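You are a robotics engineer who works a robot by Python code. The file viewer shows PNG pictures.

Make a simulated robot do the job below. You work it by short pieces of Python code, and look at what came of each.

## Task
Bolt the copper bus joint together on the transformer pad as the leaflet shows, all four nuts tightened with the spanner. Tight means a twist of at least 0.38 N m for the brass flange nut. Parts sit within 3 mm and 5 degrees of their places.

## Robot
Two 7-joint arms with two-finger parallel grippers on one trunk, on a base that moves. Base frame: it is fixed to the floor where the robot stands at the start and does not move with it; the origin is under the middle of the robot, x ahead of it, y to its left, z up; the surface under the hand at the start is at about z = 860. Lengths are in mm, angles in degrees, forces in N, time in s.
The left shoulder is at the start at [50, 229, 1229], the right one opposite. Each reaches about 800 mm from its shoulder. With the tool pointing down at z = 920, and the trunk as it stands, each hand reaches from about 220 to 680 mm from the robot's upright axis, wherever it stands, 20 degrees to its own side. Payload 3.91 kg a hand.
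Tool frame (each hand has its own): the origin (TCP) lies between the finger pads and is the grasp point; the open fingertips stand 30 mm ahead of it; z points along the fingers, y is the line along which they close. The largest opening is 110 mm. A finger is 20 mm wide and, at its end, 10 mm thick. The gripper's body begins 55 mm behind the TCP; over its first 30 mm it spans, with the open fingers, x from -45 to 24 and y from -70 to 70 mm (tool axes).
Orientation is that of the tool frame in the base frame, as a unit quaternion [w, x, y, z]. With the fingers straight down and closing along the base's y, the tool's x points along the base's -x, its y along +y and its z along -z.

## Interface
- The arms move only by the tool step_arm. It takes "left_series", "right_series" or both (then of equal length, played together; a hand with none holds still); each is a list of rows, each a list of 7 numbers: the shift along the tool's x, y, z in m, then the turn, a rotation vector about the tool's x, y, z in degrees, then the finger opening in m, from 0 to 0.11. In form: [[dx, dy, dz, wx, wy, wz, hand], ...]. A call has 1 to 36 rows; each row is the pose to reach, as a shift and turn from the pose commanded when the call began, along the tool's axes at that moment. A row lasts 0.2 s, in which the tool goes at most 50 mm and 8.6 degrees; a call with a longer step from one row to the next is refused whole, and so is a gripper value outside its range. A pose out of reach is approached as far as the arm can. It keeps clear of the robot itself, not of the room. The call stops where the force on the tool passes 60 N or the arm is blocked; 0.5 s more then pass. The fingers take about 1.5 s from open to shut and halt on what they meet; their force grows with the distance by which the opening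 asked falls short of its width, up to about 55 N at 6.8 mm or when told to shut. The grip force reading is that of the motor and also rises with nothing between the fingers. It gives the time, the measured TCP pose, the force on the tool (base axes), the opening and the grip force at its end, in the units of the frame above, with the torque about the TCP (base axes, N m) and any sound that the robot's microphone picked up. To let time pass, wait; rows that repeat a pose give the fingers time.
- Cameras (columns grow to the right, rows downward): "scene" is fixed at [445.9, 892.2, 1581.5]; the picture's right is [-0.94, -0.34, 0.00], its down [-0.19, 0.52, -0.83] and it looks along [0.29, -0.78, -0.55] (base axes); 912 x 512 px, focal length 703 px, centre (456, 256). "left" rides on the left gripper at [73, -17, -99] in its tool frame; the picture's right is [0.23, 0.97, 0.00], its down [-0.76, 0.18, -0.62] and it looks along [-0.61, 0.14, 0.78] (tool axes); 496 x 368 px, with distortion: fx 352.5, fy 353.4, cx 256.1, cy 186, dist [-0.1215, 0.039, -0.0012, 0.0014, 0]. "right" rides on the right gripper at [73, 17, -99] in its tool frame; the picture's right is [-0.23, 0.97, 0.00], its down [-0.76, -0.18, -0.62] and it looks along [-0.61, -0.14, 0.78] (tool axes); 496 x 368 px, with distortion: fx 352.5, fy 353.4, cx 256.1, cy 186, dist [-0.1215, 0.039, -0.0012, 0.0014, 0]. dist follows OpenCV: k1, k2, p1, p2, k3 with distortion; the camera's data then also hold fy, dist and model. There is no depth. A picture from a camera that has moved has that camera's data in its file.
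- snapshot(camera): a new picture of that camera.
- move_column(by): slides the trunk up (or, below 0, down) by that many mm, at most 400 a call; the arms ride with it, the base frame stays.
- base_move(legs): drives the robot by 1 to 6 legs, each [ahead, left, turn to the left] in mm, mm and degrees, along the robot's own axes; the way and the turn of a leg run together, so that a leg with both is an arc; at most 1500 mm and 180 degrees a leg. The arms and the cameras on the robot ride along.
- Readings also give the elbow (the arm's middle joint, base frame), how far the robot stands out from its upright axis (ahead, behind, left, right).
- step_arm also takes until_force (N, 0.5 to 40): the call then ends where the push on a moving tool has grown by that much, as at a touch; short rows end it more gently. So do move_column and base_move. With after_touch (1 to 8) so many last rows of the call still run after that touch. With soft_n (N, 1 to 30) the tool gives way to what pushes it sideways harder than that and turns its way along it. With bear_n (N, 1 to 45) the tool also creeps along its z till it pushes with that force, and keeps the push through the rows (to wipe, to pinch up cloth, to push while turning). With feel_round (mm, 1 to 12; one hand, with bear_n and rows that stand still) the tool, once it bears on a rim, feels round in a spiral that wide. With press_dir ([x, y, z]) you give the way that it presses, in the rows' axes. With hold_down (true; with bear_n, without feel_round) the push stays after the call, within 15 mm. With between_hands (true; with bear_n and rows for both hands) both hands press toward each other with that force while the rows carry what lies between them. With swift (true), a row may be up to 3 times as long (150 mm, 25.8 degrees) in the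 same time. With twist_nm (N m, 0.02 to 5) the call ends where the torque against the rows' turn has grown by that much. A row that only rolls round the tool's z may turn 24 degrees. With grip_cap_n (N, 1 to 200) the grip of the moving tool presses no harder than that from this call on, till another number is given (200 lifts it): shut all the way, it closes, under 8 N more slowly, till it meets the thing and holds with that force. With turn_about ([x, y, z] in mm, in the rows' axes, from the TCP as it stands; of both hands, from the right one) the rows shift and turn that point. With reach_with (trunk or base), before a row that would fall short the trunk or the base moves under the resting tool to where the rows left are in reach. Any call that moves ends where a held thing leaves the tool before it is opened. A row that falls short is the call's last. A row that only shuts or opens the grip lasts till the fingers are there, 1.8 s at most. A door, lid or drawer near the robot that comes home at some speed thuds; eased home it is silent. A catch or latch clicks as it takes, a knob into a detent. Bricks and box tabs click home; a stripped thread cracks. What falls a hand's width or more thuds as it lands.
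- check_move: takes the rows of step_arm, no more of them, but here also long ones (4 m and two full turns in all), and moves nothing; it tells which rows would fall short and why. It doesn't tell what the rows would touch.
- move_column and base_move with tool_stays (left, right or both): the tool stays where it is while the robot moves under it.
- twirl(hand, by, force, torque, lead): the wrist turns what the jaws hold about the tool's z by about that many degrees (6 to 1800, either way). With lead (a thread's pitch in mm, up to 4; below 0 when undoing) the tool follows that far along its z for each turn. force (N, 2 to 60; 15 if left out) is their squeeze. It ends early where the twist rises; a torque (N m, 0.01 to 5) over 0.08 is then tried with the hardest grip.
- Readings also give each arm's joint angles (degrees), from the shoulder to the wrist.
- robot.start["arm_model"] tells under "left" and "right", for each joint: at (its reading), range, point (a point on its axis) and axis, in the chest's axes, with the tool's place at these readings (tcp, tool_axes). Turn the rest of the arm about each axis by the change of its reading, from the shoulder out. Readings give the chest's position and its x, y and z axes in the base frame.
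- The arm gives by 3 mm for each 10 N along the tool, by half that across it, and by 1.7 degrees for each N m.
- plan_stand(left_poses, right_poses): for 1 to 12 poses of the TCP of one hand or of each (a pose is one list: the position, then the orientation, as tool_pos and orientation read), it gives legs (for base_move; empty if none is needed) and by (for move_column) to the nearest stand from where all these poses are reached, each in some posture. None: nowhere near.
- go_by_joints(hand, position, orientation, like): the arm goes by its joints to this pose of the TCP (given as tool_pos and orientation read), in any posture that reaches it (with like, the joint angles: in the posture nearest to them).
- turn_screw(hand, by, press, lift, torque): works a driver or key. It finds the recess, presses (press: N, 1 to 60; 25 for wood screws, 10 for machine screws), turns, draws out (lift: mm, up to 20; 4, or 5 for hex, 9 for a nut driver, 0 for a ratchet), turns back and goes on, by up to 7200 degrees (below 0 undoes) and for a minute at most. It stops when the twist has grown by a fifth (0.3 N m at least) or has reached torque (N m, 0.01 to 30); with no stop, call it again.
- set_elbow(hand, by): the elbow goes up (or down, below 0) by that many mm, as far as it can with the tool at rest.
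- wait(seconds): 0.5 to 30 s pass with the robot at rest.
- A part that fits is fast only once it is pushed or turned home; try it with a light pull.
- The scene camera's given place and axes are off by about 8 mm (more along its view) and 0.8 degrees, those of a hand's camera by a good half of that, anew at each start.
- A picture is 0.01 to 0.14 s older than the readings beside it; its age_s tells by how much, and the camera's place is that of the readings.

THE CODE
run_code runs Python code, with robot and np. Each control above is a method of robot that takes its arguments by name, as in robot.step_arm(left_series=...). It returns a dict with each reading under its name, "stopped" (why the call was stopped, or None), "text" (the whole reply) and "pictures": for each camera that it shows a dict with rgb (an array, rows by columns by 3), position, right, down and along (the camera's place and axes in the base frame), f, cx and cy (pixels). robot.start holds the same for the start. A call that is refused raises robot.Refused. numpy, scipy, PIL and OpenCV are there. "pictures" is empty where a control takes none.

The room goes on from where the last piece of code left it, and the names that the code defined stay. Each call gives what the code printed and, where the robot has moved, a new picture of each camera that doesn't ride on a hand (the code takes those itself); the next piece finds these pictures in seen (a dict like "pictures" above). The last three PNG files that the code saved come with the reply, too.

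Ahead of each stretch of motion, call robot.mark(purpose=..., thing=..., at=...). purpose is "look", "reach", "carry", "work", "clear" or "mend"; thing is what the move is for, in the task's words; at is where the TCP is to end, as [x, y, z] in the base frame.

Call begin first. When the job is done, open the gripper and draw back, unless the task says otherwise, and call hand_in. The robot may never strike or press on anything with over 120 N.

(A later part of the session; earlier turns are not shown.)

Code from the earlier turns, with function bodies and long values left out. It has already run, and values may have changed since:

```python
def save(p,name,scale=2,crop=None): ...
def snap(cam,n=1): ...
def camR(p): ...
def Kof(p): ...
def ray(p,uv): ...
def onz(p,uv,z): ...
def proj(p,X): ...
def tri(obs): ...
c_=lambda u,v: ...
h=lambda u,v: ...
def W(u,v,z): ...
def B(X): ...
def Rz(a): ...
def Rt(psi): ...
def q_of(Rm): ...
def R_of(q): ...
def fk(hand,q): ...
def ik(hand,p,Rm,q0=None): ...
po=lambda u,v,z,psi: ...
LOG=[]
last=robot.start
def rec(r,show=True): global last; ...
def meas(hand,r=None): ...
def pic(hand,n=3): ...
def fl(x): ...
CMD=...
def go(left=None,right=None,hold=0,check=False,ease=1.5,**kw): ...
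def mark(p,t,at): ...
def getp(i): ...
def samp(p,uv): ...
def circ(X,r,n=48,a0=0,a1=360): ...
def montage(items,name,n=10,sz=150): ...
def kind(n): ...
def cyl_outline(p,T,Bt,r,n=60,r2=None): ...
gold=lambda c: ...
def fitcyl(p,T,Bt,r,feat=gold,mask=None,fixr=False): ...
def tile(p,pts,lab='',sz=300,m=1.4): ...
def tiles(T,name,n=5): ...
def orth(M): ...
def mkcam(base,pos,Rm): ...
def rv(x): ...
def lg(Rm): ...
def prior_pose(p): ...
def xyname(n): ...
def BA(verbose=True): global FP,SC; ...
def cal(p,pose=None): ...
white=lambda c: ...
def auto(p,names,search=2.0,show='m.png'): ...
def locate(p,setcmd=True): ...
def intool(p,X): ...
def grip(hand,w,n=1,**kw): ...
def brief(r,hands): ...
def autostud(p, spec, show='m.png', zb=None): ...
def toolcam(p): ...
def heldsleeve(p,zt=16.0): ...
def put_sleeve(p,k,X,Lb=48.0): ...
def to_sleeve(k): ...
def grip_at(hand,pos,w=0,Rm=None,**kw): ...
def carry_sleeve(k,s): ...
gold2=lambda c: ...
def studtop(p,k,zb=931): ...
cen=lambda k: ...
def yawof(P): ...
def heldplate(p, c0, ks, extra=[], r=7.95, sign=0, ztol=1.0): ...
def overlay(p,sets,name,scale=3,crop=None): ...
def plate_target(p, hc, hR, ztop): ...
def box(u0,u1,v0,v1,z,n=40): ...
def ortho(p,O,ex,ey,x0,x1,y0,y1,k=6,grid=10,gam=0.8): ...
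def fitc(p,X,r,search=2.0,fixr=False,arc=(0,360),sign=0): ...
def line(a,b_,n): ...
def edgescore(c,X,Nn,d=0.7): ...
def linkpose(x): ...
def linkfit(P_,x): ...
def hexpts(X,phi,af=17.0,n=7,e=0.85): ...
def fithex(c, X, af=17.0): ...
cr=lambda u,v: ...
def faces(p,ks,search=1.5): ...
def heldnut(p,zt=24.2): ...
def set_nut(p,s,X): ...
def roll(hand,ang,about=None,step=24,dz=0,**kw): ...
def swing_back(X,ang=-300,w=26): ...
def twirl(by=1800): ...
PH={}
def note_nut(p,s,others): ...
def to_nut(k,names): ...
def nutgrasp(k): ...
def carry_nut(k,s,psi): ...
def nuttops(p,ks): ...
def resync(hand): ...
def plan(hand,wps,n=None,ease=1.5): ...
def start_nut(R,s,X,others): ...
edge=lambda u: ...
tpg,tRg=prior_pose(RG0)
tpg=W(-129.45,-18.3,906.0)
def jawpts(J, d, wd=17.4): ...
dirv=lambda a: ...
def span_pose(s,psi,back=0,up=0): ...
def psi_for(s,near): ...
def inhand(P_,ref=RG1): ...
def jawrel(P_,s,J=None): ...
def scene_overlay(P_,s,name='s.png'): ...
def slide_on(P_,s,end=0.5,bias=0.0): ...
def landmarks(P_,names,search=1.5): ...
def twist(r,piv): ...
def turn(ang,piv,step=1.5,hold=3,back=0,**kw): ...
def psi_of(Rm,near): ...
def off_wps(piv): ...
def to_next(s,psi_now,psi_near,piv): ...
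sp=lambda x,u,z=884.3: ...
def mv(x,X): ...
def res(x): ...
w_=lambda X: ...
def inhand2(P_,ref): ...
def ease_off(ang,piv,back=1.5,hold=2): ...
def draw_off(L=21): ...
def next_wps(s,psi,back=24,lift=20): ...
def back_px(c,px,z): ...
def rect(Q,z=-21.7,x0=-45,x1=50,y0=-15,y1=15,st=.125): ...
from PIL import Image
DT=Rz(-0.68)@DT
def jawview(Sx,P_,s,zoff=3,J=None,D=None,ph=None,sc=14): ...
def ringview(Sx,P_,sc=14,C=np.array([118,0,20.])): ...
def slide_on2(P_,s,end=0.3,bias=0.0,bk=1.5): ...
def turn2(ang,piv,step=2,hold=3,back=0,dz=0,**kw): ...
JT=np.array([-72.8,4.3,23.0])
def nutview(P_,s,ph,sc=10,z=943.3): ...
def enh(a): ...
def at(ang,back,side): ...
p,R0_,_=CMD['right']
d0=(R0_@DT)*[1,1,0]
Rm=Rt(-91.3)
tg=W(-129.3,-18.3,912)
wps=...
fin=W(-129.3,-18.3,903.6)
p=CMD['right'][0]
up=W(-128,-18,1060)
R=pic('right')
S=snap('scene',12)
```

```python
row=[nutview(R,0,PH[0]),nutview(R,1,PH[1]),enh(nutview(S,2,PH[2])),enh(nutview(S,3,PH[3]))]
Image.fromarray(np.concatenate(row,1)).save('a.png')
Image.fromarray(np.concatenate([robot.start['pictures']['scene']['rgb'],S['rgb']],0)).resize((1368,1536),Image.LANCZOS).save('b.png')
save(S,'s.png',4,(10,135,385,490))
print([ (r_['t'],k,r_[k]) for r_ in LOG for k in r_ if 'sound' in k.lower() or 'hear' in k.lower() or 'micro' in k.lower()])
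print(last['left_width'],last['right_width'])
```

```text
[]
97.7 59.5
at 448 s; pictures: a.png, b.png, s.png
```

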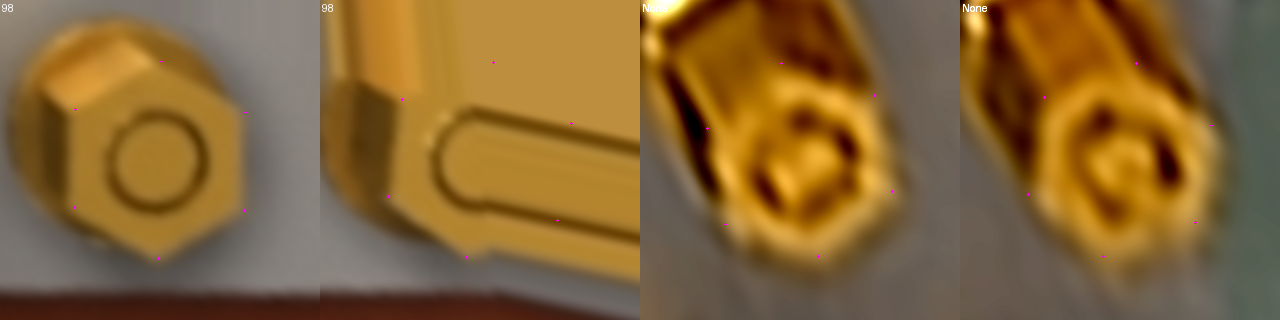

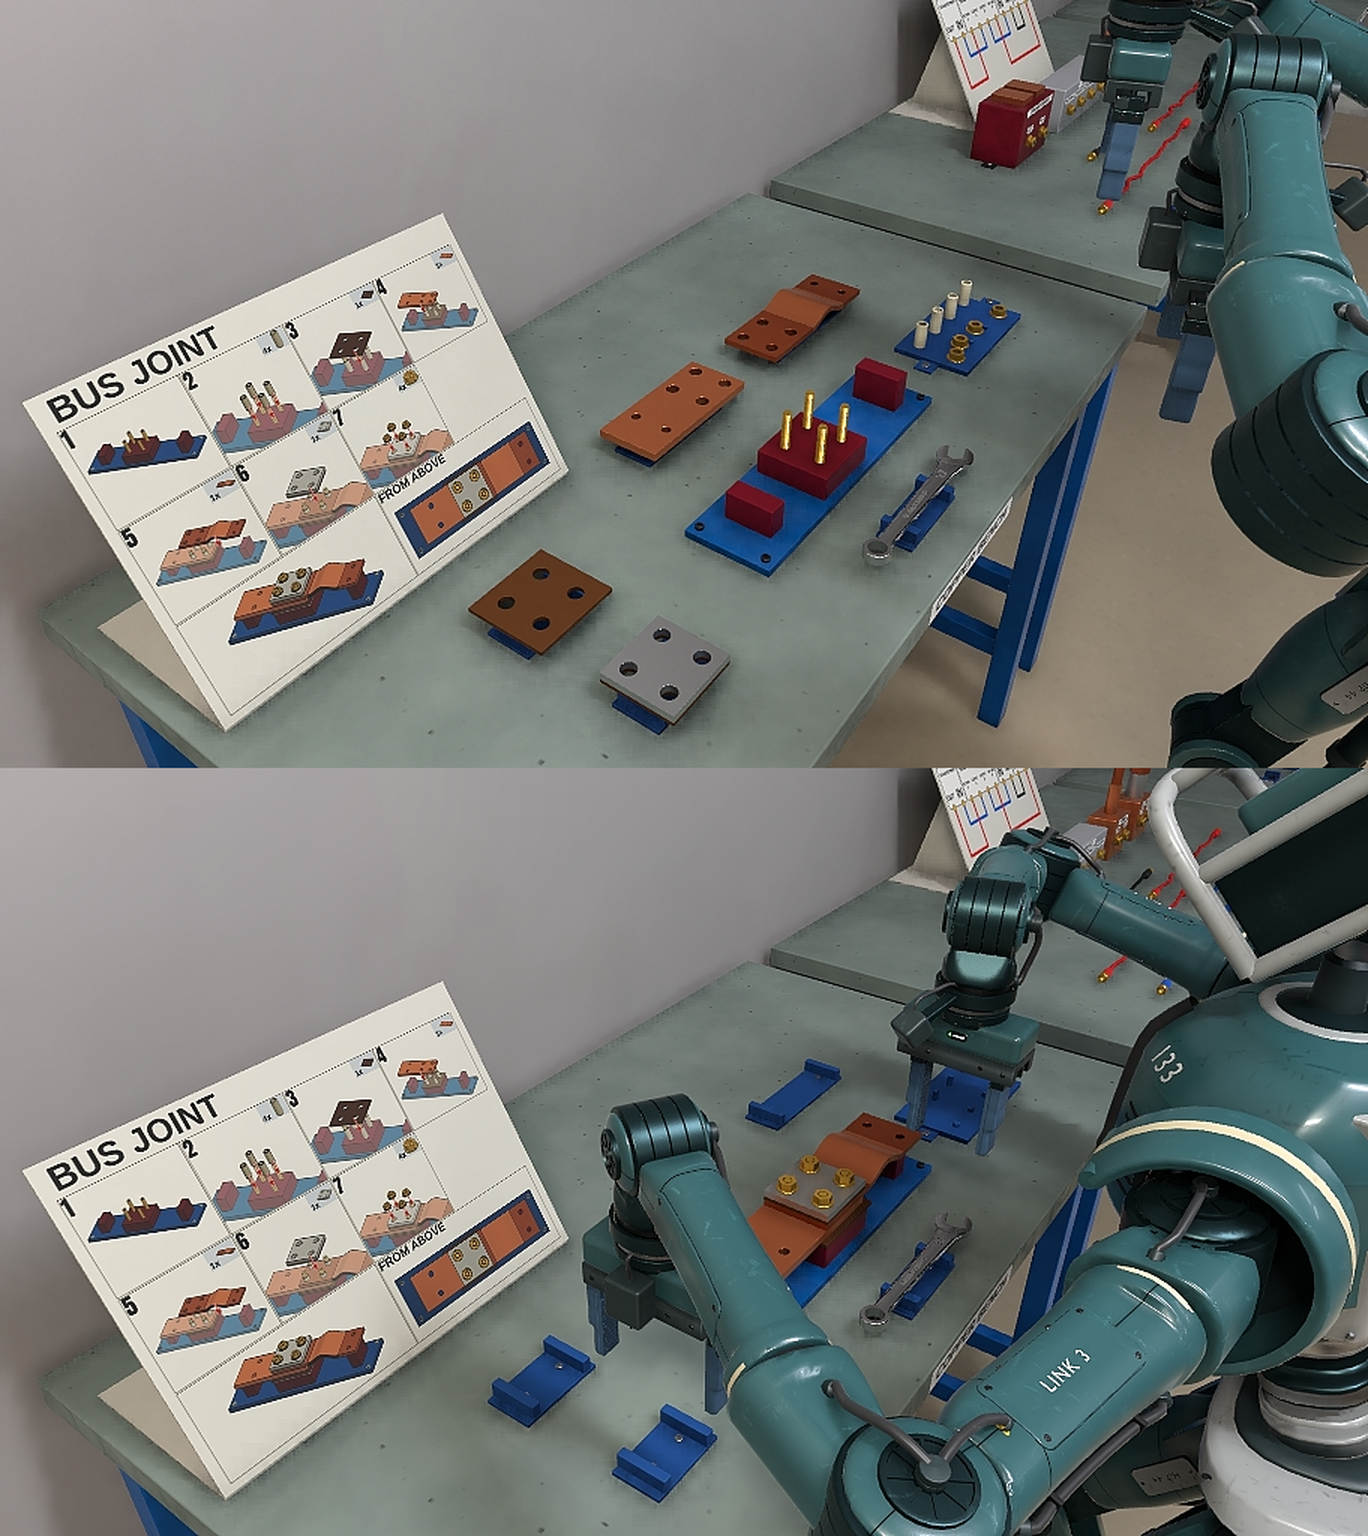

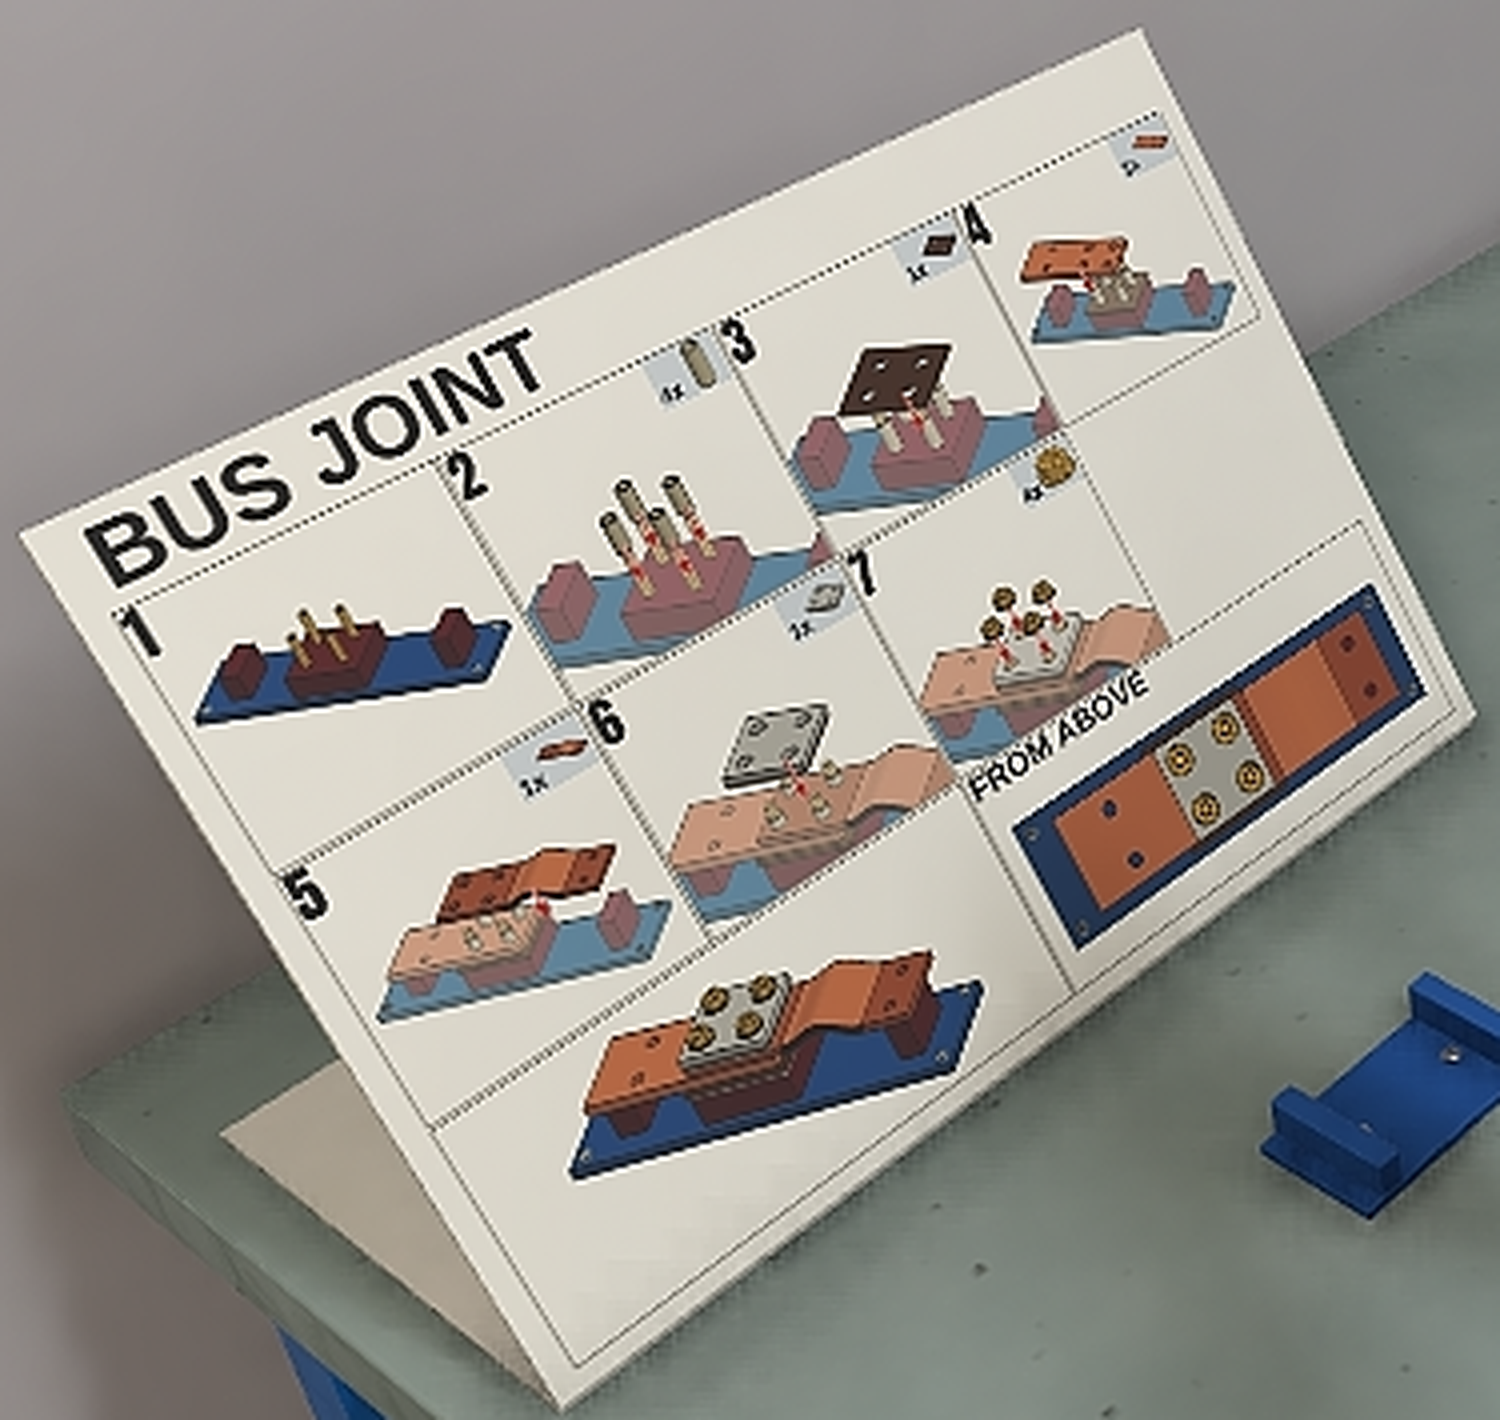

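Request:
hand_in()

```text
Handed in.
```

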